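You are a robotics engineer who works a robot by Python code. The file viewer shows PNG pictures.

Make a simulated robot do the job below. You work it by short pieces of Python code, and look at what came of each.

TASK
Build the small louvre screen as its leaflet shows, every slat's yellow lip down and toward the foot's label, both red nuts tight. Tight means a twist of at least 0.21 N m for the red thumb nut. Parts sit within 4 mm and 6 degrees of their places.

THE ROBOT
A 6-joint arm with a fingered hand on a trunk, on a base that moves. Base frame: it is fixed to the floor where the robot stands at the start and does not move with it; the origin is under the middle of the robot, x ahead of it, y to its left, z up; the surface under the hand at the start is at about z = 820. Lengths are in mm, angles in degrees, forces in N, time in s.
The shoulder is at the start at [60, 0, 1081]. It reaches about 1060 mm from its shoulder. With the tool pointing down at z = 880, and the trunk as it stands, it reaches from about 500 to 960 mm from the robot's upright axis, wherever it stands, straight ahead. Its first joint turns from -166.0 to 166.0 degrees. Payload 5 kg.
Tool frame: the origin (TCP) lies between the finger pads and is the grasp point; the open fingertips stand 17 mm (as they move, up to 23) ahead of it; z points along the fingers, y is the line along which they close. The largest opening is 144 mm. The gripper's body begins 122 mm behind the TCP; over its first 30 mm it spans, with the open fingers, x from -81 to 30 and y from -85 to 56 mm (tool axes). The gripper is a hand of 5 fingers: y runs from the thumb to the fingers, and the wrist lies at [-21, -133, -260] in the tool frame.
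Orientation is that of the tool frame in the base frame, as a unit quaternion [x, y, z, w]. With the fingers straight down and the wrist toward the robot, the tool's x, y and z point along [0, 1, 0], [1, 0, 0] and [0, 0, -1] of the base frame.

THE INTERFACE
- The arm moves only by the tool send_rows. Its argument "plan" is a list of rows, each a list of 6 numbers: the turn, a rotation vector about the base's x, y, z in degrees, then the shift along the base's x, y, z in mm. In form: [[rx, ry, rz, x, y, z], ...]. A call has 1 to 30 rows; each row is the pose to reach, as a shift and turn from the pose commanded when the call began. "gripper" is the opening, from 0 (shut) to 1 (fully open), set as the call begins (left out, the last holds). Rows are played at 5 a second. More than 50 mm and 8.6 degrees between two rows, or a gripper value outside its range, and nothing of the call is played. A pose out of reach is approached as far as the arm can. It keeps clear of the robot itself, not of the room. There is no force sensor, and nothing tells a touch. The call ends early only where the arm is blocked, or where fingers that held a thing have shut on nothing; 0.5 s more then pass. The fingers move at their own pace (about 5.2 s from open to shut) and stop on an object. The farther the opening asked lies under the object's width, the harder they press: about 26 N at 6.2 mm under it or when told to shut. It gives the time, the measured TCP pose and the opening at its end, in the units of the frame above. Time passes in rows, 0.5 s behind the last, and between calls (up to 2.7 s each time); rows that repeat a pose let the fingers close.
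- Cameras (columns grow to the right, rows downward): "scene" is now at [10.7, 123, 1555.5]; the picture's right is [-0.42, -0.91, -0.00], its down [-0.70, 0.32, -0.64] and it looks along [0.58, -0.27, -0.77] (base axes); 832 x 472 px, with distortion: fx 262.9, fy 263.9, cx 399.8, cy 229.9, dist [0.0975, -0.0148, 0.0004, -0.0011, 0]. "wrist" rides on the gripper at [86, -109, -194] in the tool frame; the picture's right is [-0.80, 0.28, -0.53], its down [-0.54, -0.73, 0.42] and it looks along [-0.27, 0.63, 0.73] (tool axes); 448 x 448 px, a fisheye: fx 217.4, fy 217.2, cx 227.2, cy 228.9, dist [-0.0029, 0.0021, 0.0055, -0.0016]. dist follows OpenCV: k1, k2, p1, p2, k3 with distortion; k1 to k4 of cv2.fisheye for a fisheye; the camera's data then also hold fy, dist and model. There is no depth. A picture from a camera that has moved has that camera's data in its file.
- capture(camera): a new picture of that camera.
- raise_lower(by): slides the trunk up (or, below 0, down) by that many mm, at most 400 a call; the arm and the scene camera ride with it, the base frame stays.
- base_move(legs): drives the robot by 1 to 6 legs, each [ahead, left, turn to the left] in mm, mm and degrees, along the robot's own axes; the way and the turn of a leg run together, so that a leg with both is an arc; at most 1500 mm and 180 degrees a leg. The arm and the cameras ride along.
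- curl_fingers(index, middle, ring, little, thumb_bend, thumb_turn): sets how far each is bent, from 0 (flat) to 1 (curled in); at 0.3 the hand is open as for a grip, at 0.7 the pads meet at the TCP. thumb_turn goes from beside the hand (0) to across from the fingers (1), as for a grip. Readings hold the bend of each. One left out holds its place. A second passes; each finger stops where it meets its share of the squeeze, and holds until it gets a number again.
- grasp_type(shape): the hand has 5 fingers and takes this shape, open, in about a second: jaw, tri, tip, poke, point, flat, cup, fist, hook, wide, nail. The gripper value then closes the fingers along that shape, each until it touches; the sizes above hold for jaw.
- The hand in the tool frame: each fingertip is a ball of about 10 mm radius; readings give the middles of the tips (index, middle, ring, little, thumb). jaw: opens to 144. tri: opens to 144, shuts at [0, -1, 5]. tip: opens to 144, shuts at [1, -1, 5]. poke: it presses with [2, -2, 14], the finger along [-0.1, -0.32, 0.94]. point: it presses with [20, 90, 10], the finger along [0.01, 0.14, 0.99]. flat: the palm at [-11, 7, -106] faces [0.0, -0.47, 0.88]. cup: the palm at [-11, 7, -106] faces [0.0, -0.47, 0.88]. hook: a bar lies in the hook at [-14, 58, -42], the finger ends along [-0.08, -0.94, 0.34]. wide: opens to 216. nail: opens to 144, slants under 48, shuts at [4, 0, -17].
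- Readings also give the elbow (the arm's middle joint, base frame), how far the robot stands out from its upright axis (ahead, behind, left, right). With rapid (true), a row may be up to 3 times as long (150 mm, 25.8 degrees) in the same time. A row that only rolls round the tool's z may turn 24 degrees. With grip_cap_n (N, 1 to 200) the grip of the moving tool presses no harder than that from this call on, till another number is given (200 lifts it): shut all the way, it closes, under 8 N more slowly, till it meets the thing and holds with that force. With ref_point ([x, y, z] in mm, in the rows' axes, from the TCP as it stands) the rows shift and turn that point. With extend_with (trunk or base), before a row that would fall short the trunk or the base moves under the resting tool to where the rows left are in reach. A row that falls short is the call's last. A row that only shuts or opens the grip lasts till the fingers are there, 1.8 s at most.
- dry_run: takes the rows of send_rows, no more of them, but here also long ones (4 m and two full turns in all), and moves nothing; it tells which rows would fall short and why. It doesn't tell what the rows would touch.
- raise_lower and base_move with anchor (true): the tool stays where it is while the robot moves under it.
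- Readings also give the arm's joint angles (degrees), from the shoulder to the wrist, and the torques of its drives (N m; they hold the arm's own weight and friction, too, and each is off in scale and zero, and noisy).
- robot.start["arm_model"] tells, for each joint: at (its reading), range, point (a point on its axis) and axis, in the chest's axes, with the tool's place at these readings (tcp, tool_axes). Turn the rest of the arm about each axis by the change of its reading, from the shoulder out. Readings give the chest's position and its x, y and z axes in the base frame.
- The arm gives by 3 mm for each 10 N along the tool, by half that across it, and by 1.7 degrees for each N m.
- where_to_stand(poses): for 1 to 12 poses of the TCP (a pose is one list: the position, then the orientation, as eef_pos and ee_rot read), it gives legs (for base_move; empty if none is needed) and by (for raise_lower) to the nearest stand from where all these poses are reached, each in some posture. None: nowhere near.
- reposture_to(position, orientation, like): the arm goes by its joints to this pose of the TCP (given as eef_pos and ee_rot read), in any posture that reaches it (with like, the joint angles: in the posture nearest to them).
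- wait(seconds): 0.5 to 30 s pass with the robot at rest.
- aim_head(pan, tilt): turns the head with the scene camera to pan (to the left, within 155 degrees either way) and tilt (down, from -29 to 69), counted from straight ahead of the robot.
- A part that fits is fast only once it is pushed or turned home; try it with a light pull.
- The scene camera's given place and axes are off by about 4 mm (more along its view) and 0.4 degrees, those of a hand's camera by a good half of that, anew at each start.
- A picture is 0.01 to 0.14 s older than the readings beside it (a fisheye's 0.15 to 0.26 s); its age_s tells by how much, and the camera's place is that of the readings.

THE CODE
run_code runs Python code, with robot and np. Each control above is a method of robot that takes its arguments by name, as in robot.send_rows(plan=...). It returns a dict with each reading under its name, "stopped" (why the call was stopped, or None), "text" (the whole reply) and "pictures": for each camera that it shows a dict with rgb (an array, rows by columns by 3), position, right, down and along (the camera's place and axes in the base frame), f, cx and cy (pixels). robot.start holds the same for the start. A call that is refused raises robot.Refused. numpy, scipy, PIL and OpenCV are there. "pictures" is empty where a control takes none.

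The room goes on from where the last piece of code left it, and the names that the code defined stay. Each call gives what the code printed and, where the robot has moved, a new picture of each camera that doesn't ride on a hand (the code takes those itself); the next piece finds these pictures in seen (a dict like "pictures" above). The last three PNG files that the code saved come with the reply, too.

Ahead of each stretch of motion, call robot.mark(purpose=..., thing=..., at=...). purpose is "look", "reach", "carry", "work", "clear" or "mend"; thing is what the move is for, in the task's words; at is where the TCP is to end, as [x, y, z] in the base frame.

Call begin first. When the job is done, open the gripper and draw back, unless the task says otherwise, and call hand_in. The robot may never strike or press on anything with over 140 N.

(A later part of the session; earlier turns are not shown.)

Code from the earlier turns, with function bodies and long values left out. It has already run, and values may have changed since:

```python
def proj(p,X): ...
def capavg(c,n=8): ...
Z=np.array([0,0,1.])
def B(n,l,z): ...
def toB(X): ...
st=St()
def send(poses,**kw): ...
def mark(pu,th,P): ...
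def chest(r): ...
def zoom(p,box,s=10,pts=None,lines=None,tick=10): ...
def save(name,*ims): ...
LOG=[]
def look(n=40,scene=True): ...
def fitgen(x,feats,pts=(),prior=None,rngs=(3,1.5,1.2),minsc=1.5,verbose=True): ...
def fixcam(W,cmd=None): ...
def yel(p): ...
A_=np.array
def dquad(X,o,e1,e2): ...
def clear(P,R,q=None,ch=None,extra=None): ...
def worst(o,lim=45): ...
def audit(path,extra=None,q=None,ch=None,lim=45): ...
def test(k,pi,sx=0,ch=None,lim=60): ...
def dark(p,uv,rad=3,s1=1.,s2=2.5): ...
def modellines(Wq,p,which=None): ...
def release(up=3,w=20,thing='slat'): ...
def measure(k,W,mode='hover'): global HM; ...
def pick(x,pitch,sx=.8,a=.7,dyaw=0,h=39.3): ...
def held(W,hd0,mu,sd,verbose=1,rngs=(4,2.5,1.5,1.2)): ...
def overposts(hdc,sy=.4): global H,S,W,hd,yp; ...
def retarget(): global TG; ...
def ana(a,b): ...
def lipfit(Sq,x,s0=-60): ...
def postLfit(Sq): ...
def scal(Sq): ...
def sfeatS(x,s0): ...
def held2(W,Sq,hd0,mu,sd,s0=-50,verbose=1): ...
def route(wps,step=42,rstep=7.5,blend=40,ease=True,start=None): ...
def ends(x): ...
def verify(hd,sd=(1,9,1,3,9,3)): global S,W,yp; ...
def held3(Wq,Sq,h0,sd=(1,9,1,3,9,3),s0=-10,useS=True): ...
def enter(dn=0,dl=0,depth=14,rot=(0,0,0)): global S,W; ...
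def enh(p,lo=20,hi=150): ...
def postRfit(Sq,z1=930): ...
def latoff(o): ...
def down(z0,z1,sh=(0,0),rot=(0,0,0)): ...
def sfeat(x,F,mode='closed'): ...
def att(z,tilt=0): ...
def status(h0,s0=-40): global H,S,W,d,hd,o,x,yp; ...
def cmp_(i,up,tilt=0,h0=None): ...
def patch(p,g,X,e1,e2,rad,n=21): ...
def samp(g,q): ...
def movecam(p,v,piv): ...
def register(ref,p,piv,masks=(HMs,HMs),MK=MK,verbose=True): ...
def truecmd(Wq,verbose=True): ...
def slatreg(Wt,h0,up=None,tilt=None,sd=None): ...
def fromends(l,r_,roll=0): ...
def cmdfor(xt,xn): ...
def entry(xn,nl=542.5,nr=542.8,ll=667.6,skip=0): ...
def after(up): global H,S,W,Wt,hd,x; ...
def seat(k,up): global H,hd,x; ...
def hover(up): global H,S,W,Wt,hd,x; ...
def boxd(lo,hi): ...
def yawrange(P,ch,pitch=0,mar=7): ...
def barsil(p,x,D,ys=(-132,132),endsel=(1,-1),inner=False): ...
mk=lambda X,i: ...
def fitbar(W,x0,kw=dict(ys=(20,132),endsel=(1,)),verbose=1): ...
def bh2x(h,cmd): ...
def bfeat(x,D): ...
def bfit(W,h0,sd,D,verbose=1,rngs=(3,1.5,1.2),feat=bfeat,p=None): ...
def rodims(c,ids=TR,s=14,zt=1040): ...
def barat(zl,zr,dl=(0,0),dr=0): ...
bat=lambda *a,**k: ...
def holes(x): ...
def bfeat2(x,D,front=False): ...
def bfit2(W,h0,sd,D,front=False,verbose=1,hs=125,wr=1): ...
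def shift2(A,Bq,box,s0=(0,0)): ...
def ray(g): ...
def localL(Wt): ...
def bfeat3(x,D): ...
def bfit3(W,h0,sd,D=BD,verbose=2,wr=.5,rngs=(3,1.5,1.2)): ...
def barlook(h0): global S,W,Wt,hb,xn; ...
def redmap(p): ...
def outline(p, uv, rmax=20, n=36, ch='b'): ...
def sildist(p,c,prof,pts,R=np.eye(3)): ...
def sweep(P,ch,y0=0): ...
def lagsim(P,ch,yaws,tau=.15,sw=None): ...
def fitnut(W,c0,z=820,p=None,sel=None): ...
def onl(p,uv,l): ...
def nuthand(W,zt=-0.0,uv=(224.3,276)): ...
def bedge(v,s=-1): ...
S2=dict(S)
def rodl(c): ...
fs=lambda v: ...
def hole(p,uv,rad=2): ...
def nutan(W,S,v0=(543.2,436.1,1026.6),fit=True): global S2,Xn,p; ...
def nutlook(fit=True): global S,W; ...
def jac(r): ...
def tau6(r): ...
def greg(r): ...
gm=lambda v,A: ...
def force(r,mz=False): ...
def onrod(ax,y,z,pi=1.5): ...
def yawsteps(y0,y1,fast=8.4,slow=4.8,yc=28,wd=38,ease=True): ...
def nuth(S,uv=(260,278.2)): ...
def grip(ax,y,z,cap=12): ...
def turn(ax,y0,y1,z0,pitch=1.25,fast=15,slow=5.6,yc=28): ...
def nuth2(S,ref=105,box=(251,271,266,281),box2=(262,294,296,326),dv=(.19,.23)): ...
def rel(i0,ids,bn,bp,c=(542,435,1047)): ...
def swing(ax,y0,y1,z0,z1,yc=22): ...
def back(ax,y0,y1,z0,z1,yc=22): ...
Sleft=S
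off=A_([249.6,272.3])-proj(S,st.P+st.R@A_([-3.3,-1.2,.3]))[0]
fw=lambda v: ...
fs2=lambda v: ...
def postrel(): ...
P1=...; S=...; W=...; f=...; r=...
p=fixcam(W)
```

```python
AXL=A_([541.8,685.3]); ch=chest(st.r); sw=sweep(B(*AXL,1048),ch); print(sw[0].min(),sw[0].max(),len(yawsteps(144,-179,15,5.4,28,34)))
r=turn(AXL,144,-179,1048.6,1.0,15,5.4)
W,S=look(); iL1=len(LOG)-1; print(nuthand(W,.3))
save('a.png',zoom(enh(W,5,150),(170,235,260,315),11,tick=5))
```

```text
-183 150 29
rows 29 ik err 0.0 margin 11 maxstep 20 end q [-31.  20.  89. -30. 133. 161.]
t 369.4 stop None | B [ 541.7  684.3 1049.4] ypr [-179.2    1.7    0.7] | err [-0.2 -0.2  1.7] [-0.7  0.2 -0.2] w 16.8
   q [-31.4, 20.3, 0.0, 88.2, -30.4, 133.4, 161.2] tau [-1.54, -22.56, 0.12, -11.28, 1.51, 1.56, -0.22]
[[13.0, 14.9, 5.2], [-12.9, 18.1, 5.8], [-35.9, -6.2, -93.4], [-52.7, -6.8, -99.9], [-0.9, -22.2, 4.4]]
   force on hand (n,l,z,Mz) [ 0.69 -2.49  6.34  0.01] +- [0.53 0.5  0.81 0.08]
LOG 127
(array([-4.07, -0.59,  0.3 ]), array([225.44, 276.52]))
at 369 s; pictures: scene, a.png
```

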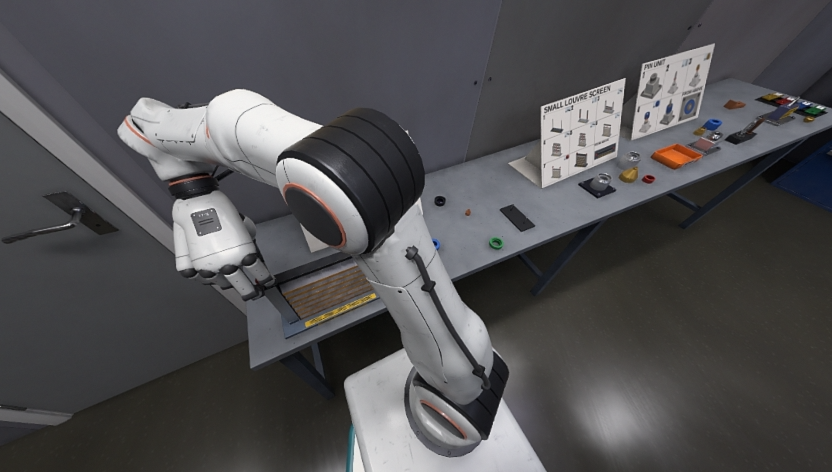

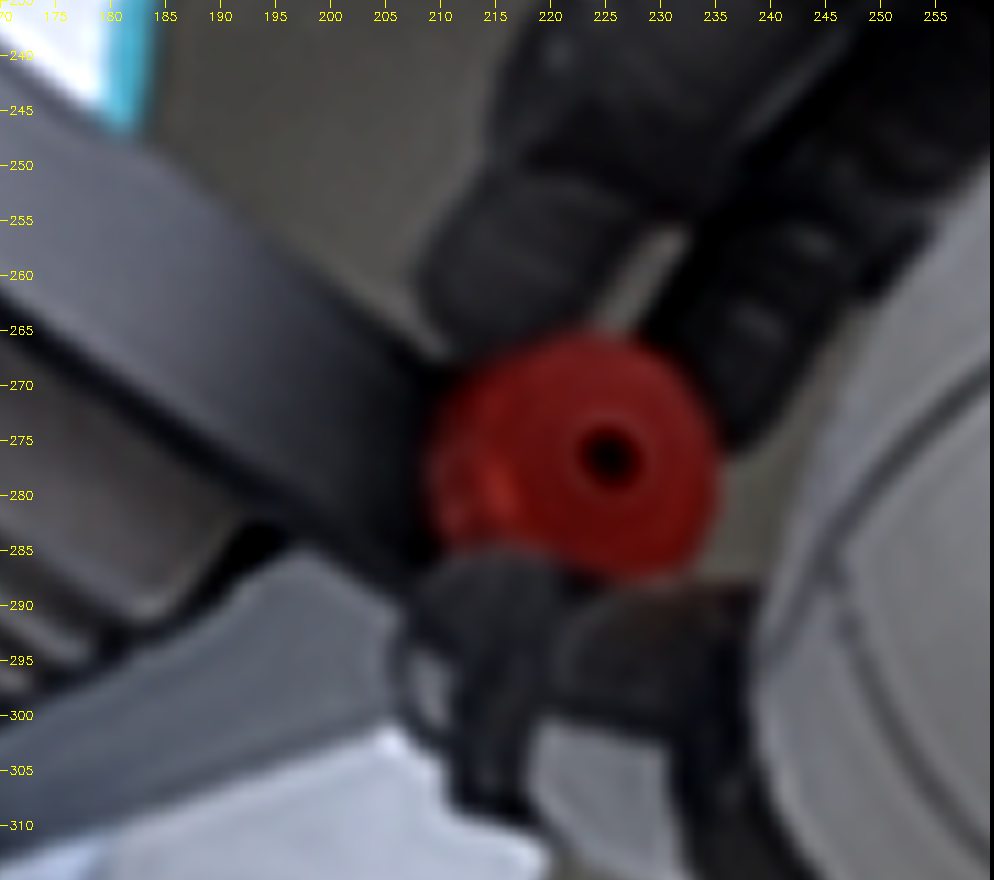

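```python
AXL=A_([541.8,685.0])
def relL(i0,ids,rev):
    rel(i0,ids,(219,271,230,282),(186,280,204,306) if rev else (186,292,204,306),c=(542,685,1047))
r=back(AXL,-179,143,1049.6,1049.6)
W,S=look(); iL0=len(LOG)-1; print(nuthand(W,.3)); Wo=W
assert np.abs(nuthand(W,.3)[0][:2]-[-2.5,-1]).max()<2.2
grip(AXL,143,1049.6)
r=turn(AXL+[.1,0],143,-179,1049.3,1.0,15,5.4)
W,S=look(); print(nuthand(W,.3)); relL(iL1,(len(LOG)-1,),True)
save('a.png',zoom(enh(Wo,5,150),(180,235,260,315),11,tick=5),zoom(ana(LOG[iL1][0],W),(180,235,260,315),11,tick=5))
```

```text
t 370.0 stop None | B [ 541.7  683.9 1049.1] ypr [-179.1    1.5    0.4] | err [-0.2 -0.3 -0.5] [-0.4 -0.  -0.1] w 19.8
   q [-31.3, 20.1, 0.0, 88.5, -30.1, 133.1, 160.9] tau [-0.52, -24.1, 0.3, -12.55, 1.12, 1.74, -0.01]
t 370.9 stop None | B [ 541.8  682.5 1048.4] ypr [-179.1    1.5    0.4] | err [-0.1 -1.7 -1.2] [-0.4 -0.  -0.1] w 39.8
   q [-31.2, 20.0, 0.0, 88.6, -30.1, 133.0, 160.9] tau [-0.46, -25.19, 0.2, -12.9, 1.16, 2.03, -0.04]
rows 20 ik err 0.0 margin 11 maxstep 29 end q [ -23.   11.  100.   -2.  109. -161.]
t 375.7 stop None | B [ 541.5  682.8 1048.7] ypr [142.8   1.6  -0. ] | err [ 0.1 -1.5 -0.9] [ 0.1  0.1 -0.2] w 39.6
   q [-23.1, 11.2, 0.0, 100.4, -2.3, 109.4, -161.4] tau [-1.01, -21.99, 0.3, -13.45, 1.93, 2.15, -0.03]
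   force on hand (n,l,z,Mz) [ 0.62  0.05  0.21 -0.06] +- [0.43 0.45 0.73 0.08]
LOG 128
(array([-3.36,  0.13,  0.3 ]), array([225.11, 275.66]))
t 377.6 stop None | B [ 541.6  683.7 1048.1] ypr [142.7   1.8   0.4] | err [ 0.2 -0.6 -1.5] [-0.1  0.5 -0.3] w 20.1
   q [-23.2, 11.4, 0.0, 100.3, -2.4, 109.6, -161.1] tau [-0.15, -22.6, 0.0, -13.77, 2.0, 1.99, 0.0]
[[12.6, 17.7, 4.9], [-13.1, 20.3, 5.8], [-34.8, -9.6, -85.8], [-51.0, -10.2, -95.1], [0.3, -21.9, 4.4]]
   force on hand (n,l,z,Mz) [-0.75  0.18 -0.66  0.06] +- [0.43 0.45 0.73 0.08]
rows 29 ik err 0.0 margin 11 maxstep 20 end q [-31.  20.  89. -30. 133. 161.]
t 383.8 stop None | B [ 542.7  684.1 1048.2] ypr [-179.1    1.8    0.6] | err [ 0.6 -0.1 -0.2] [-0.6  0.3 -0.1] w 17.4
   q [-31.3, 20.3, 0.0, 88.3, -30.5, 133.4, 160.8] tau [0.36, -25.15, 0.49, -12.17, 0.24, 2.04, 0.13]
[[12.0, 14.9, 5.2], [-13.1, 20.3, 5.8], [-35.3, -6.3, -93.2], [-52.4, -8.3, -99.4], [-2.4, -21.9, 4.0]]
   force on hand (n,l,z,Mz) [ 0.95  3.89 -0.73 -0.09] +- [0.53 0.5  0.81 0.08]
LOG 129
(array([-4.92,  0.31,  0.3 ]), array([226.29, 276.19]))
129 patch down 0.78 lat 0.35 | hole down 0.98 lat 0.49 0.009 0.002
at 384 s; pictures: scene, a.png
```

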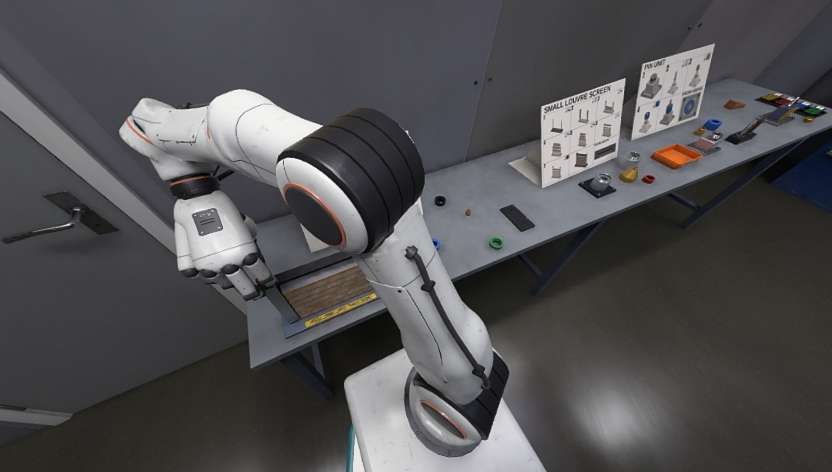

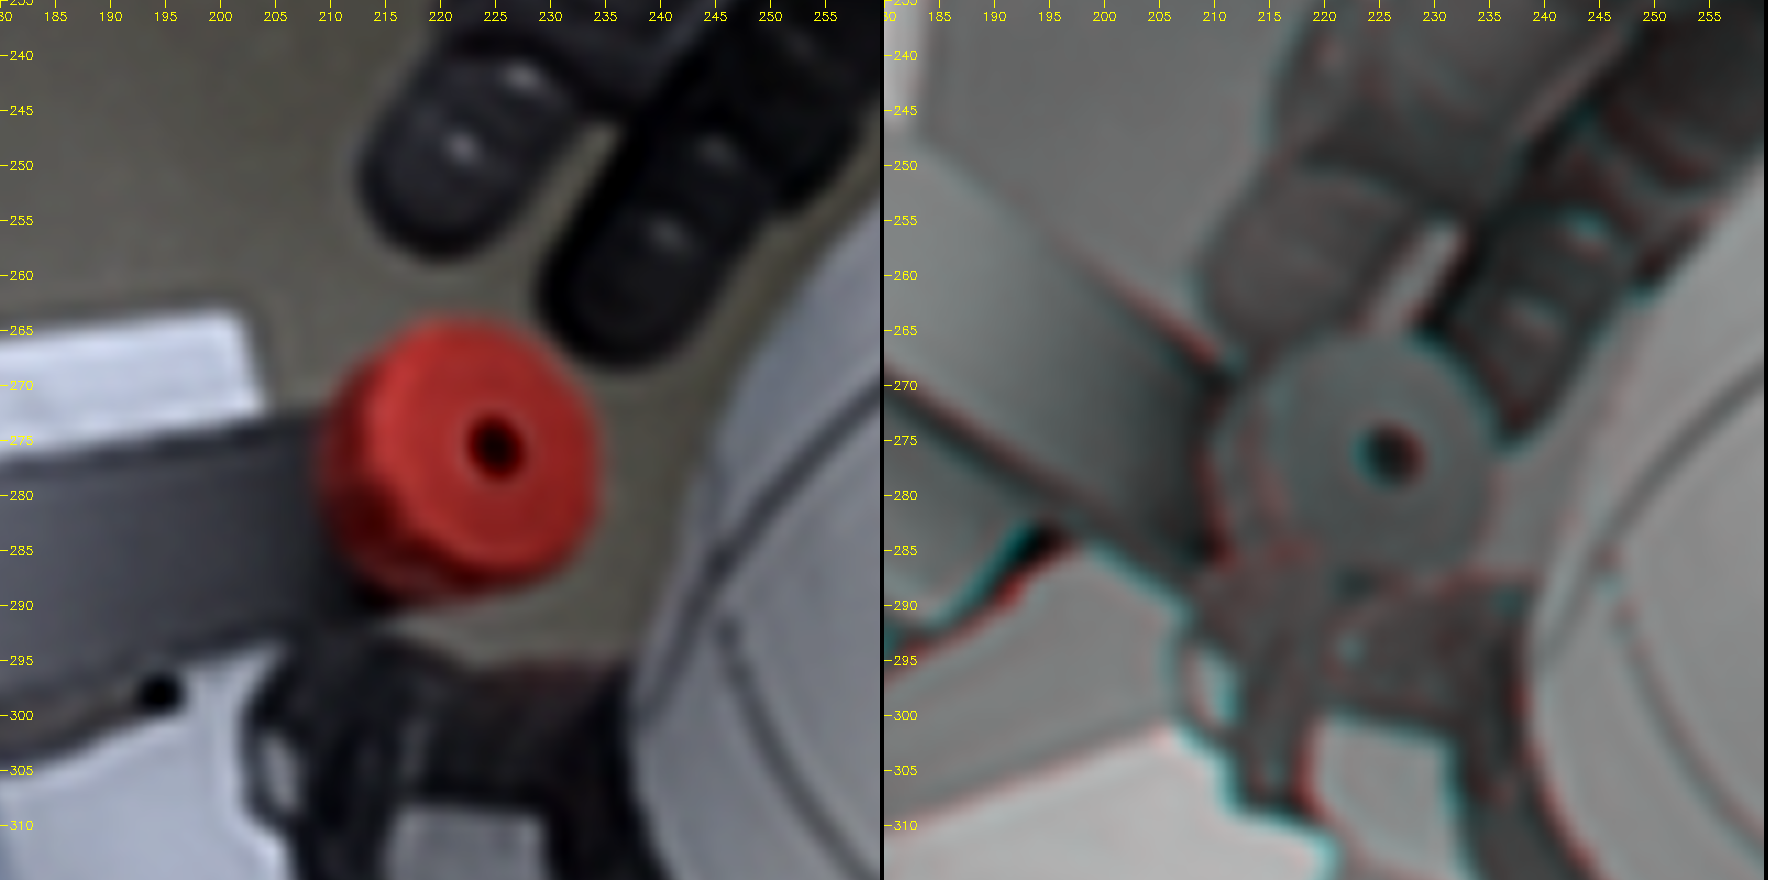

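```python
def back(ax,y0,y1,z1,yc=22):
    mark('reach','red nut',onrod(ax,y1,z1)[0])
    r=send([(st.P,st.R)],gripper=40/144)
    if r['width']<33: r=send([(st.P,st.R)]*2)
    return swing(ax,y0,y1,st.P[2],z1,yc)
r=back(AXL,-179,143,1049.7)
W,S=look(); print(nuthand(W,.3)); Wo=W; relL(iL0,(len(LOG)-1,),False)
assert np.abs(nuthand(W,.3)[0][:2]-[-2.5,-1]).max()<2.2
grip(AXL,143,1049.7)
r=turn(AXL+[.1,.2],143,-179,1049.5,1.0,15,5.4)
W,S=look(); print(nuthand(W,.3)); relL(iL1,(len(LOG)-1,),True)
save('a.png',zoom(enh(Wo,5,150),(180,235,260,315),11,tick=5),zoom(ana(LOG[iL1][0],W),(180,235,260,315),11,tick=5))
```

```text
t 385.5 stop None | B [ 542.2  684.5 1047.8] ypr [-179.1    1.6    0.1] | err [ 0.2  0.3 -0.6] [-0.2  0.1 -0.1] w 39.8
   q [-31.3, 20.1, 0.0, 88.5, -30.0, 132.9, 161.0] tau [-0.39, -25.21, 0.28, -13.23, 1.16, 2.07, -0.05]
rows 20 ik err 0.0 margin 11 maxstep 29 end q [ -23.   11.  100.   -3.  110. -161.]
t 390.3 stop None | B [ 541.1  684.5 1048.9] ypr [142.9   1.6   0.1] | err [-0.3  0.2 -0.8] [ 0.   0.2 -0.1] w 39.8
   q [-23.2, 11.2, 0.0, 100.4, -2.3, 109.4, -161.4] tau [-0.98, -21.74, 0.51, -13.9, 1.91, 2.18, -0.01]
   force on hand (n,l,z,Mz) [ 0.45  0.18 -0.24 -0.05] +- [0.43 0.45 0.73 0.08]
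LOG 130
(array([-2.59, -1.12,  0.3 ]), array([224.21, 276.29]))
130 patch down 0.61 lat -0.25 | hole down 0.78 lat -0.26 0.01 0.01
t 392.2 stop None | B [ 540.6  684.4 1049.1] ypr [142.8   1.9   0.1] | err [-0.8  0.1 -0.6] [ 0.1  0.4 -0.2] w 19.6
   q [-23.3, 11.4, 0.0, 100.3, -2.4, 109.6, -161.2] tau [-0.36, -22.61, 0.16, -13.79, 1.94, 1.81, 0.0]
[[11.9, 16.0, 5.0], [-12.7, 19.3, 5.5], [-35.5, -9.8, -85.8], [-51.0, -10.7, -93.3], [-0.1, -23.1, 4.3]]
   force on hand (n,l,z,Mz) [-1.1  -0.08  0.08  0.08] +- [0.43 0.45 0.73 0.08]
rows 29 ik err 0.0 margin 11 maxstep 20 end q [-31.  20.  88. -30. 133. 161.]
t 398.4 stop None | B [ 541.2  682.8 1048.5] ypr [-179.2    1.6    0.8] | err [-0.8 -1.6 -0.1] [-0.8  0.1 -0.2] w 18.3
   q [-31.5, 20.4, 0.0, 88.3, -30.4, 133.3, 161.3] tau [-0.27, -25.23, 0.24, -13.18, 0.94, 2.15, -0.09]
[[11.9, 16.0, 5.0], [-12.1, 18.5, 6.1], [-34.3, -5.7, -93.3], [-51.7, -8.0, -100.0], [-1.2, -23.0, 3.2]]
   force on hand (n,l,z,Mz) [ 0.27  0.86 -1.52 -0.14] +- [0.53 0.5  0.81 0.08]
LOG 131
(array([-3.29, -1.23,  0.3 ]), array([224.7 , 276.67]))
131 patch down 1.47 lat 0.53 | hole down 1.50 lat 0.27 0.023 0.002
at 398 s; pictures: scene, a.png
```

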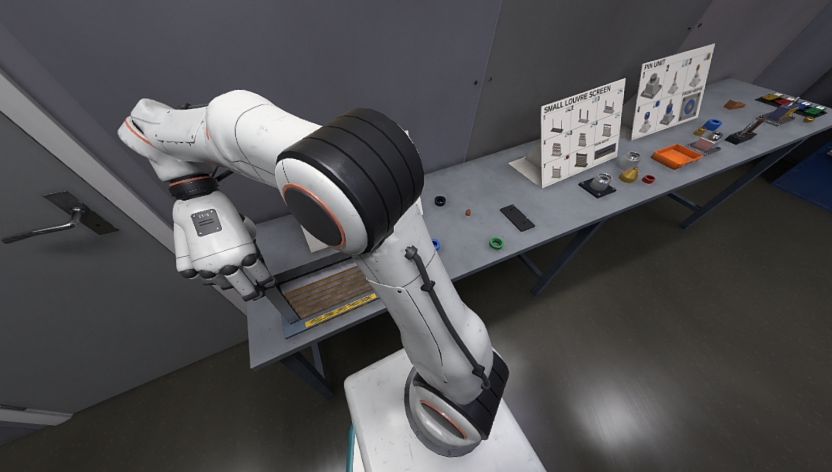

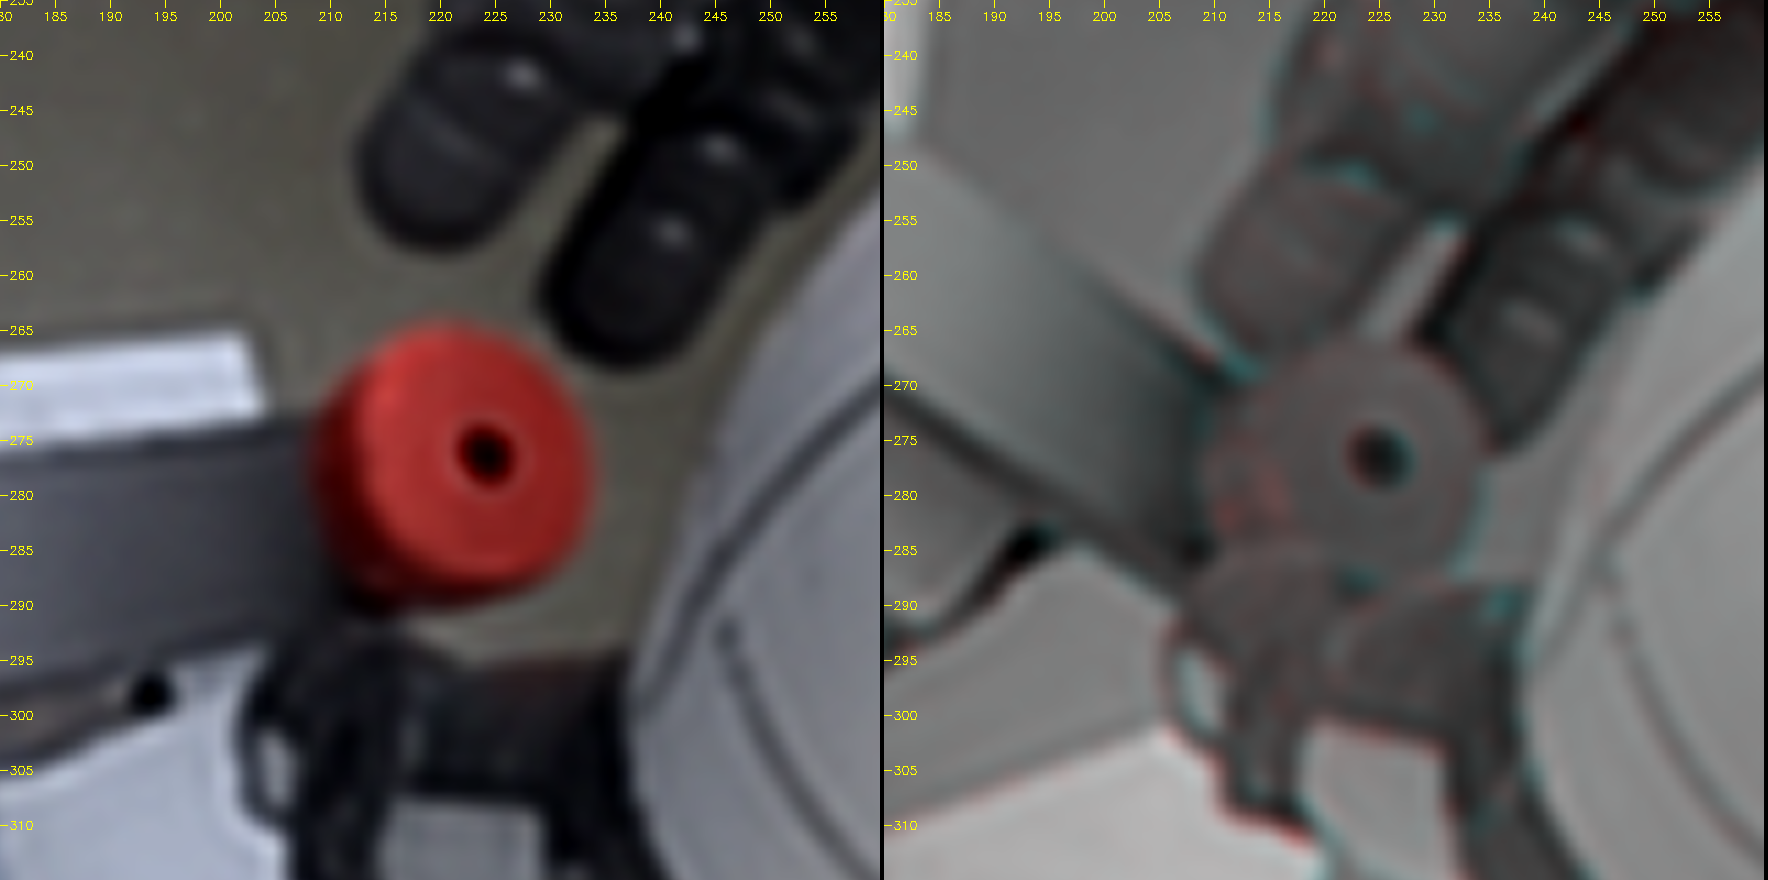

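```python
r=back(AXL,-179,143,1048.8)
W,S=look(); print(nuthand(W,.3)); Wo=W; relL(iL0,(len(LOG)-1,),False)
assert np.abs(nuthand(W,.3)[0][:2]-[-2.5,-1]).max()<2.2
grip(AXL,143,1048.8)
r=turn(AXL+[.1,.1],143,-179,1048.6,1.0,15,5.4)
W,S=look(); print(nuthand(W,.3)); relL(iL1,(len(LOG)-1,),True)
save('a.png',zoom(enh(Wo,5,150),(180,235,260,315),11,tick=5),zoom(ana(LOG[131][0],W),(180,235,260,315),11,tick=5))
```

```text
t 400.1 stop None | B [ 541.6  682.7 1048.5] ypr [-179.1    1.4    0.3] | err [-0.4 -1.7 -0.1] [-0.3 -0.1 -0.1] w 39.0
   q [-31.4, 20.1, 0.0, 88.6, -30.1, 132.8, 161.0] tau [-0.66, -25.2, 0.15, -13.24, 1.2, 2.06, -0.04]
rows 20 ik err 0.0 margin 11 maxstep 29 end q [ -23.   11.  100.   -2.  109. -161.]
t 404.9 stop None | B [ 540.9  682.3 1048.6] ypr [143.1   1.9   0. ] | err [-0.5 -2.  -0.2] [0.2 0.3 0.1] w 39.0
   q [-23.2, 11.4, 0.0, 100.3, -2.4, 109.6, -161.7] tau [-0.41, -22.87, 0.26, -13.29, 1.99, 2.03, 0.0]
   force on hand (n,l,z,Mz) [-0.19  0.14 -0.2   0.03] +- [0.43 0.45 0.73 0.08]
LOG 132
(array([-3.38,  0.07,  0.3 ]), array([225.1 , 275.71]))
132 patch down 0.39 lat 0.03 | hole down 0.46 lat -0.01 0.003 0.007
t 406.6 stop None | B [ 541.   684.  1046.7] ypr [142.9   1.8   0.5] | err [-0.4 -0.3 -2.1] [-0.2  0.6 -0.1] w 18.1
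   q [-23.2, 11.6, 0.0, 100.1, -2.6, 109.8, -161.4] tau [-0.65, -22.91, 0.11, -13.87, 2.18, 1.93, 0.01]
[[13.0, 16.4, 5.0], [-12.8, 20.6, 6.1], [-35.2, -9.9, -85.5], [-52.0, -10.0, -93.8], [0.1, -21.0, 4.9]]
   force on hand (n,l,z,Mz) [-0.9  -0.83 -0.21  0.11] +- [0.43 0.45 0.73 0.08]
rows 29 ik err 0.0 margin 11 maxstep 20 end q [-31.  20.  88. -30. 133. 161.]
t 412.9 stop None | B [ 542.2  684.1 1046.3] ypr [-179.2    1.8    0.7] | err [ 0.1 -0.2 -1.4] [-0.7  0.3 -0.2] w 18.4
   q [-31.4, 20.5, 0.0, 88.3, -30.4, 133.2, 161.1] tau [-0.49, -24.89, 0.33, -13.17, 1.59, 2.3, -0.11]
[[12.0, 16.4, 5.6], [-12.8, 20.1, 6.3], [-35.7, -5.8, -93.7], [-52.5, -7.5, -99.8], [-0.9, -22.7, 4.3]]
   force on hand (n,l,z,Mz) [ 0.32 -1.47 -0.64  0.04] +- [0.53 0.5  0.81 0.08]
LOG 133
(array([-4.15, -0.19,  0.3 ]), array([225.6 , 276.24]))
133 patch down 2.14 lat 0.66 | hole down 2.20 lat 0.47 0.007 0.009
at 413 s; pictures: scene, a.png
```

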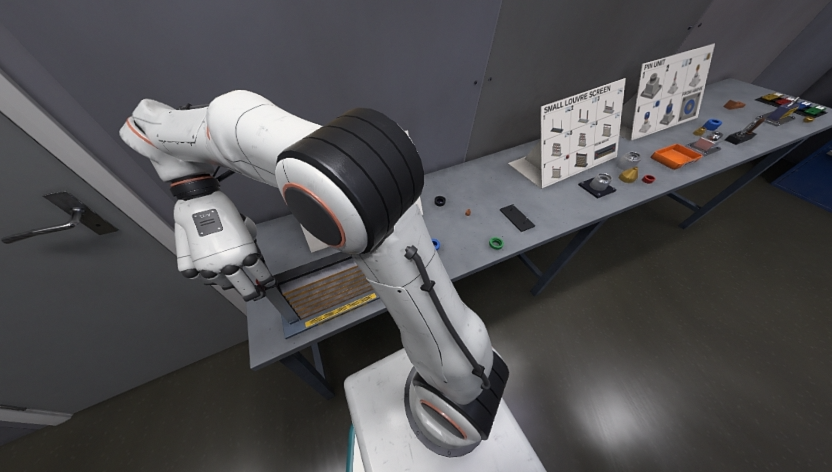

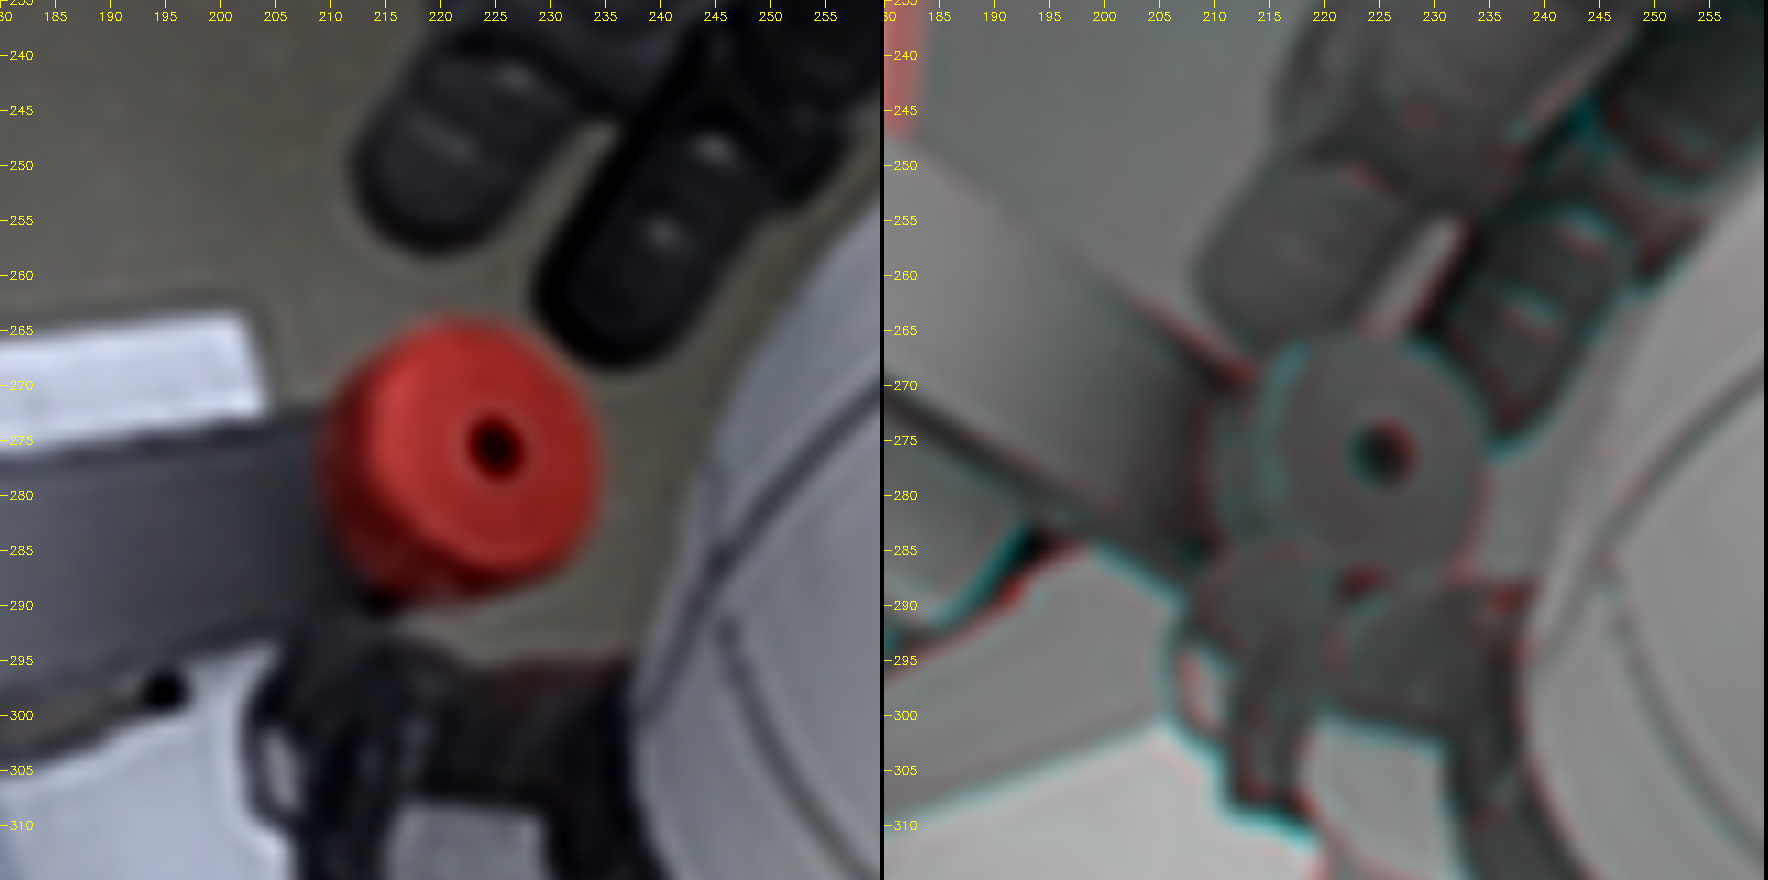

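```python
NO=A_([.2,.1,0]); AXL=A_([541.9,685.4])
r=back(AXL,-179,-25,1048.2)
W,S=look(); print(nuthand(W,.3)); Wo=W
assert np.abs(nuthand(W,.3)[0][:2]-[-2,-1]).max()<2.5
grip(AXL,-25,1048.2,cap=200)
W,S=look(); Wt1=W; print(nuthand(W,.3))
r=turn(AXL,-25,-85,1048.2,1.0,fast=8)
W,S=look(); print(nuthand(W,.3))
save('a.png',zoom(ana(Wt1,W),(190,235,260,315),11,tick=5),zoom(enh(W,5,150),(190,235,260,315),11,tick=5))
```

```text
t 414.4 stop None | B [ 541.7  684.1 1046.6] ypr [-179.1    1.8    0.4] | err [-0.3 -0.2 -1.1] [-0.5  0.3 -0.1] w 40.8
   q [-31.3, 20.4, 0.0, 88.4, -30.1, 133.1, 160.9] tau [-0.53, -25.44, -0.01, -12.82, 1.12, 2.12, -0.07]
rows 9 ik err 0.0 margin 21 maxstep 18 end q [-57. -10. 124. -64.  78.  77.]
t 416.8 stop None | B [ 541.3  683.8 1047.5] ypr [-24.9   1.8   0.2] | err [-0.4 -1.5 -0.7] [ 0.  -0.4  0.1] w 40.8
   q [-56.8, -10.3, 0.0, 124.5, -64.7, 78.1, 77.8] tau [-1.09, -14.61, 0.26, -14.99, -2.17, -0.48, -0.08]
   force on hand (n,l,z,Mz) [ 0.68  0.12 -0.61 -0.07] +- [0.56 0.4  0.83 0.06]
LOG 134
(array([-0.37, -1.4 ,  0.3 ]), array([222.5 , 275.55]))
t 418.4 stop None | B [ 541.2  684.2 1047.3] ypr [-25.1   1.7   0.5] | err [-0.6 -1.1 -0.9] [ 0.4 -0.4 -0.1] w 18.0
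   q [-56.9, -10.3, 0.0, 124.5, -64.8, 78.1, 78.1] tau [-0.34, -14.53, 0.15, -15.91, -2.12, -0.52, -0.04]
[[12.8, 18.3, 6.0], [-13.2, 15.2, 4.4], [-35.2, -9.8, -85.6], [-50.6, -10.3, -93.5], [0.0, -21.6, 3.7]]
   force on hand (n,l,z,Mz) [ 0.2   0.05 -0.84 -0.  ] +- [0.56 0.4  0.83 0.06]
LOG 135
(array([-0.02, -0.85,  0.3 ]), array([222.39, 274.97]))
rows 9 ik err 0.0 margin 25 maxstep 6 end q [-53.  12. 100. -67. 121.  99.]
t 420.6 stop None | B [ 539.2  686.8 1046.9] ypr [-85.2   1.8   0.2] | err [-2.5  1.3 -1.1] [-0.3 -0.3 -0.2] w 17.2
   q [-53.3, 12.0, 0.0, 99.7, -67.0, 122.0, 99.6] tau [1.81, -22.17, 0.43, -12.9, -2.93, 0.1, 0.28]
[[13.1, 18.5, 4.6], [-12.5, 14.7, 4.9], [-34.6, -5.8, -93.0], [-52.5, -7.0, -99.6], [-0.1, -20.7, 4.3]]
   force on hand (n,l,z,Mz) [-3.04  4.39 -0.98  0.11] +- [0.36 0.55 0.81 0.06]
LOG 136
(array([ 0.04, -0.42,  0.3 ]), array([222.46, 274.62]))
at 421 s; pictures: scene, a.png
```

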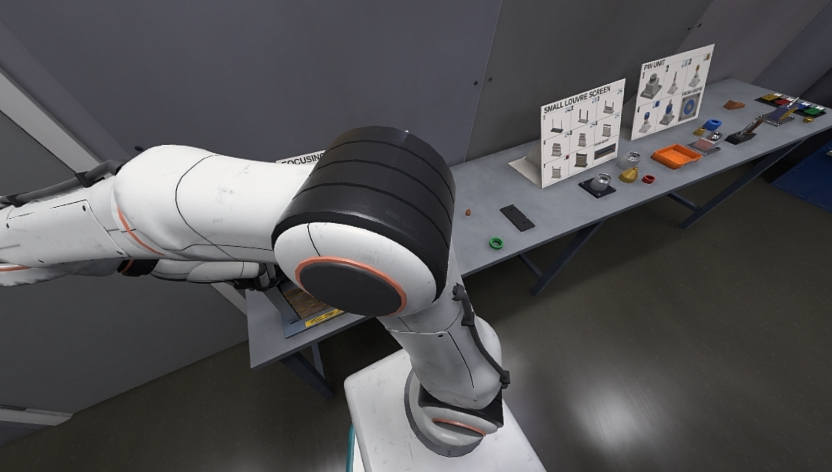

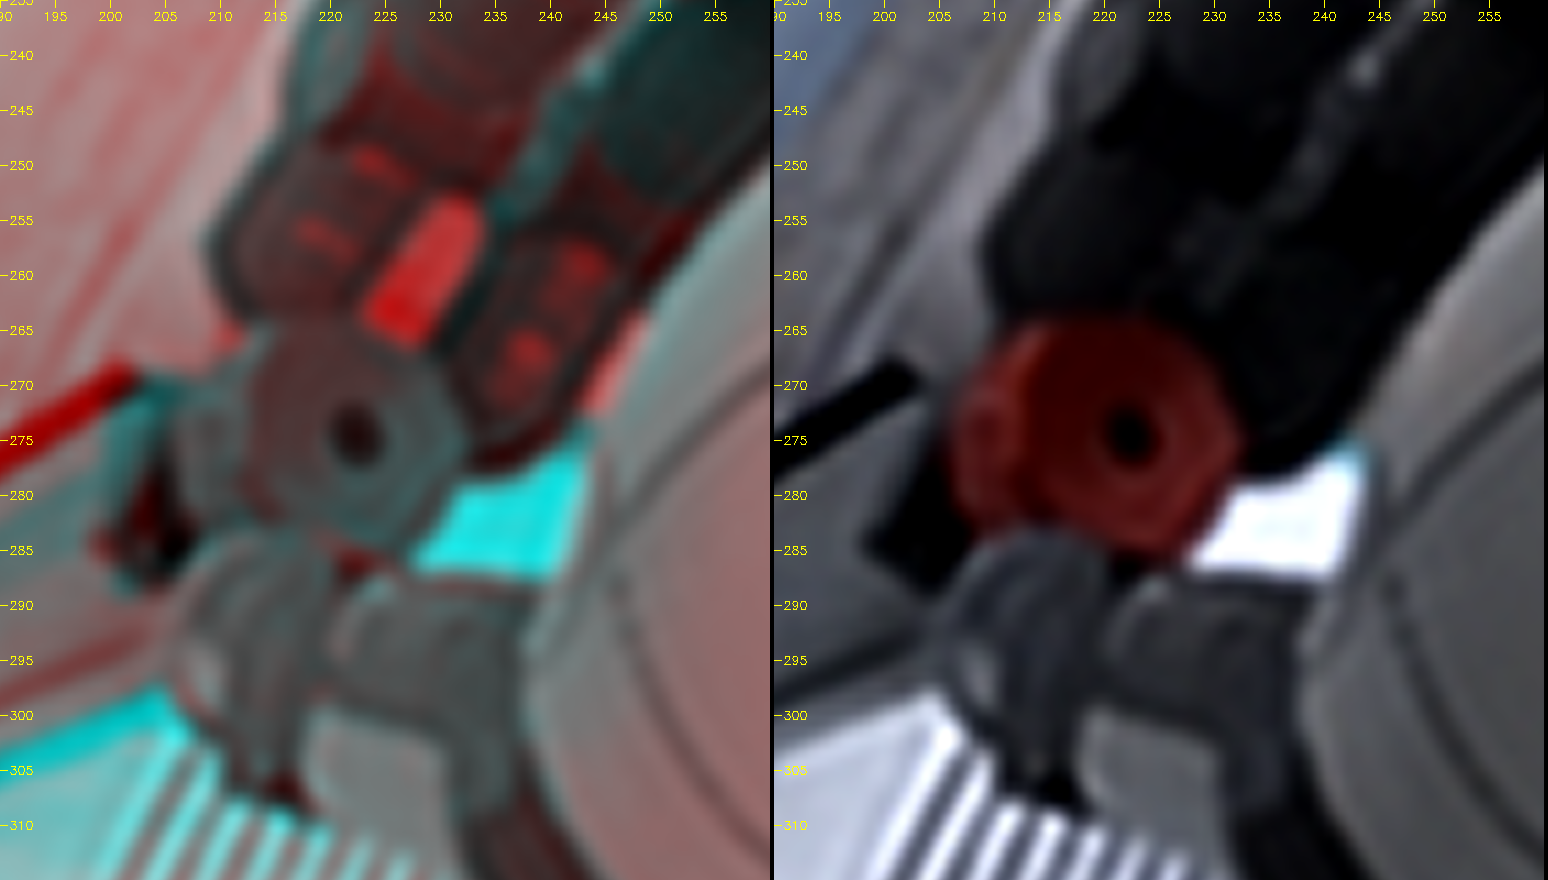

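```python
print(toB(st.P), AXL, NO)
print(st.r['text'])
print(force(st.r,True))
```

```text
[ 541.69  685.48 1048.03] [541.9 685.4] [0.2 0.1 0. ]
time_s: 420.6
eef_pos: [830.1, 270.8, 1046.9]
ee_rot: [0.968, -0.25, -0.002, 0.016]
width: 17.2
shape: tri
bend: [0.66, 0.68, 1.0, 1.0, 0.64, 1.0]
fingertips: [[13.1, 18.5, 4.6], [-12.5, 14.7, 4.9], [-34.6, -5.8, -93.0], [-52.5, -7.0, -99.6], [-0.1, -20.7, 4.3]]
joint angles: [-53.3, 12.0, 0.0, 99.7, -67.0, 122.0, 99.6]
joint torques: [1.81, -22.17, 0.43, -12.9, -2.93, 0.1, 0.28]
elbow: [505.4, 269.4, 1420.6]
joints allow a turn about the tool's z of: [100.0, -110.0]
trunk travel left (down, up): [-490.0, 100.0]
robot x, y, heading: [348.2, 266.0, -33.8]
stands out: [490.0, 319.0, 470.0, 319.0]
chest position: [351.3, 267.0, 1080.1]
chest axes: [[0.8314, -0.5557, -0.0004], [0.5557, 0.8314, -0.0018], [0.0013, 0.0013, 1.0]]
head pan, tilt: [-24.7, 50.3]
   force on hand (n,l,z,Mz) [-3.04  4.39 -0.98  0.11] +- [0.36 0.55 0.81 0.06]
[-3.04  4.39 -0.98  0.11]
at 421 s; pictures: none, as the robot has not moved
```

```python
r=turn(AXL,-85,-130,1048.0,1.0,fast=7)
W,S=look(); print(nuthand(W,.3))
```

```text
rows 8 ik err 0.0 margin 22 maxstep 4 end q [-43.  21.  87. -60. 142. 118.]
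t 422.5 stop None | B [ 540.7  688.6 1047. ] ypr [-129.9    1.9    0.1] | err [-1.1  3.  -0.9] [-0.4  0.2  0.1] w 16.6
   q [-43.5, 21.4, 0.0, 86.9, -60.3, 142.6, 117.5] tau [1.13, -25.18, 0.18, -11.65, -1.13, 1.18, 0.26]
[[12.5, 17.8, 6.7], [-12.5, 14.7, 4.9], [-34.6, -5.8, -93.0], [-52.5, -7.0, -99.6], [-1.1, -21.2, 4.0]]
   force on hand (n,l,z,Mz) [ 0.97  4.91 -0.7   0.13] +- [0.51 0.66 0.89 0.08]
LOG 137
(array([-0.54, -0.85,  0.3 ]), array([222.77, 275.19]))
at 423 s; pictures: scene
```

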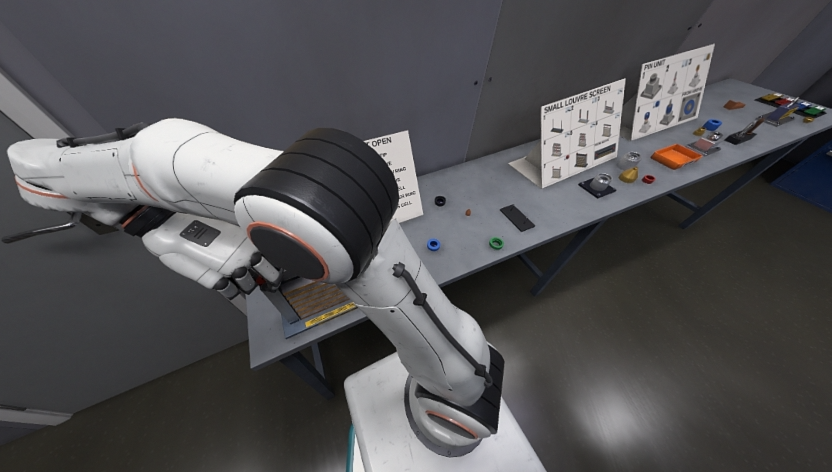

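```python
save('a.png',*[zoom(LOG[i][0],(190,240,260,310),7) for i in (135,136,137)])
save('b.png',*[zoom(LOG[i][0],(0,0,448,448),1.6,tick=0) for i in (136,137)])
```

```text
at 423 s; pictures: a.png, b.png
```

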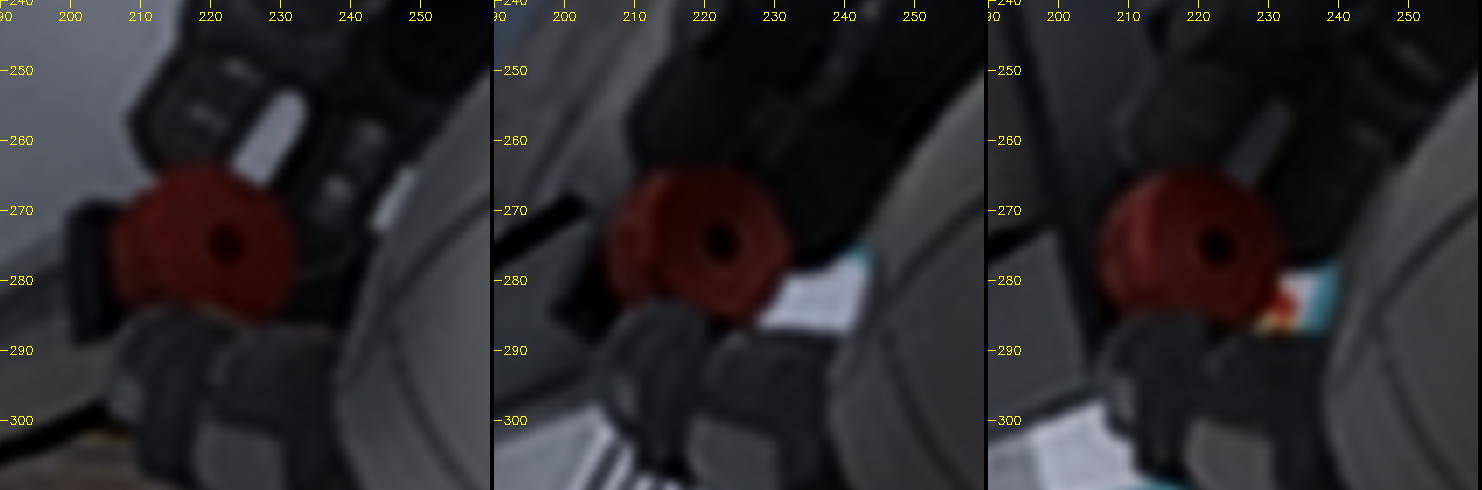

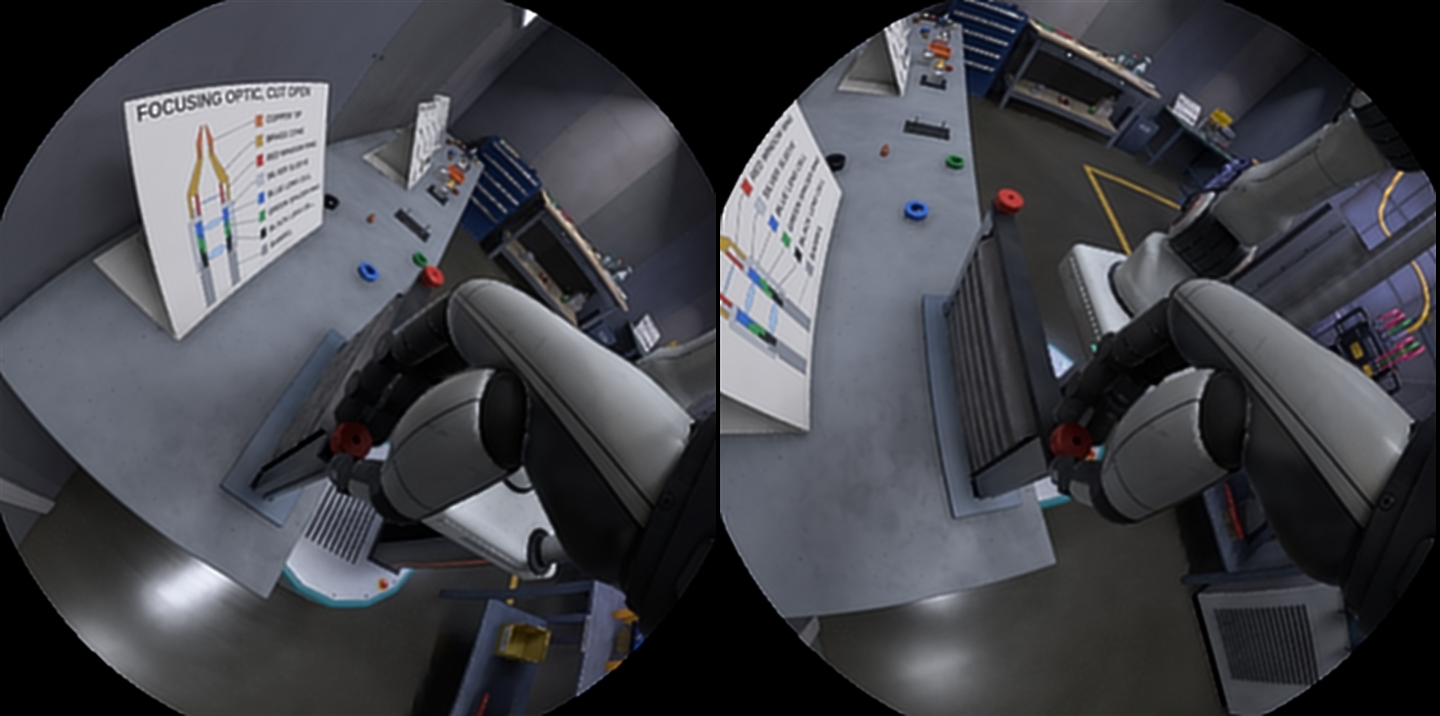

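```python
r=turn(AXL,-130,-179,1047.9,1.0,fast=7)
W,S=look(); print(nuthand(W,.3))
save('a.png',*[zoom(LOG[i][0],(190,240,260,310),7) for i in (136,137,138)])
save('b.png',*[zoom(LOG[i][0],(0,0,448,448),1.6,tick=0) for i in (137,138)])
```

```text
rows 8 ik err 0.0 margin 11 maxstep 7 end q [-31.  20.  89. -30. 132. 161.]
t 424.6 stop None | B [ 542.1  687.7 1045.8] ypr [-179.1    1.9    0.4] | err [ 0.1  2.1 -2. ] [-0.4  0.4 -0.1] w 16.5
   q [-31.5, 20.5, 0.0, 88.2, -29.9, 133.1, 160.9] tau [0.65, -26.38, 0.44, -11.72, 0.67, 2.36, 0.18]
[[12.5, 17.8, 6.7], [-13.0, 15.4, 5.2], [-34.6, -5.8, -93.0], [-52.5, -7.0, -99.6], [-1.6, -20.8, 4.0]]
   force on hand (n,l,z,Mz) [ 1.54  3.34 -1.62  0.03] +- [0.53 0.5  0.81 0.08]
LOG 138
(array([-0.48, -1.03,  0.3 ]), array([222.68, 275.3 ]))
at 425 s; pictures: scene, a.png, b.png
```

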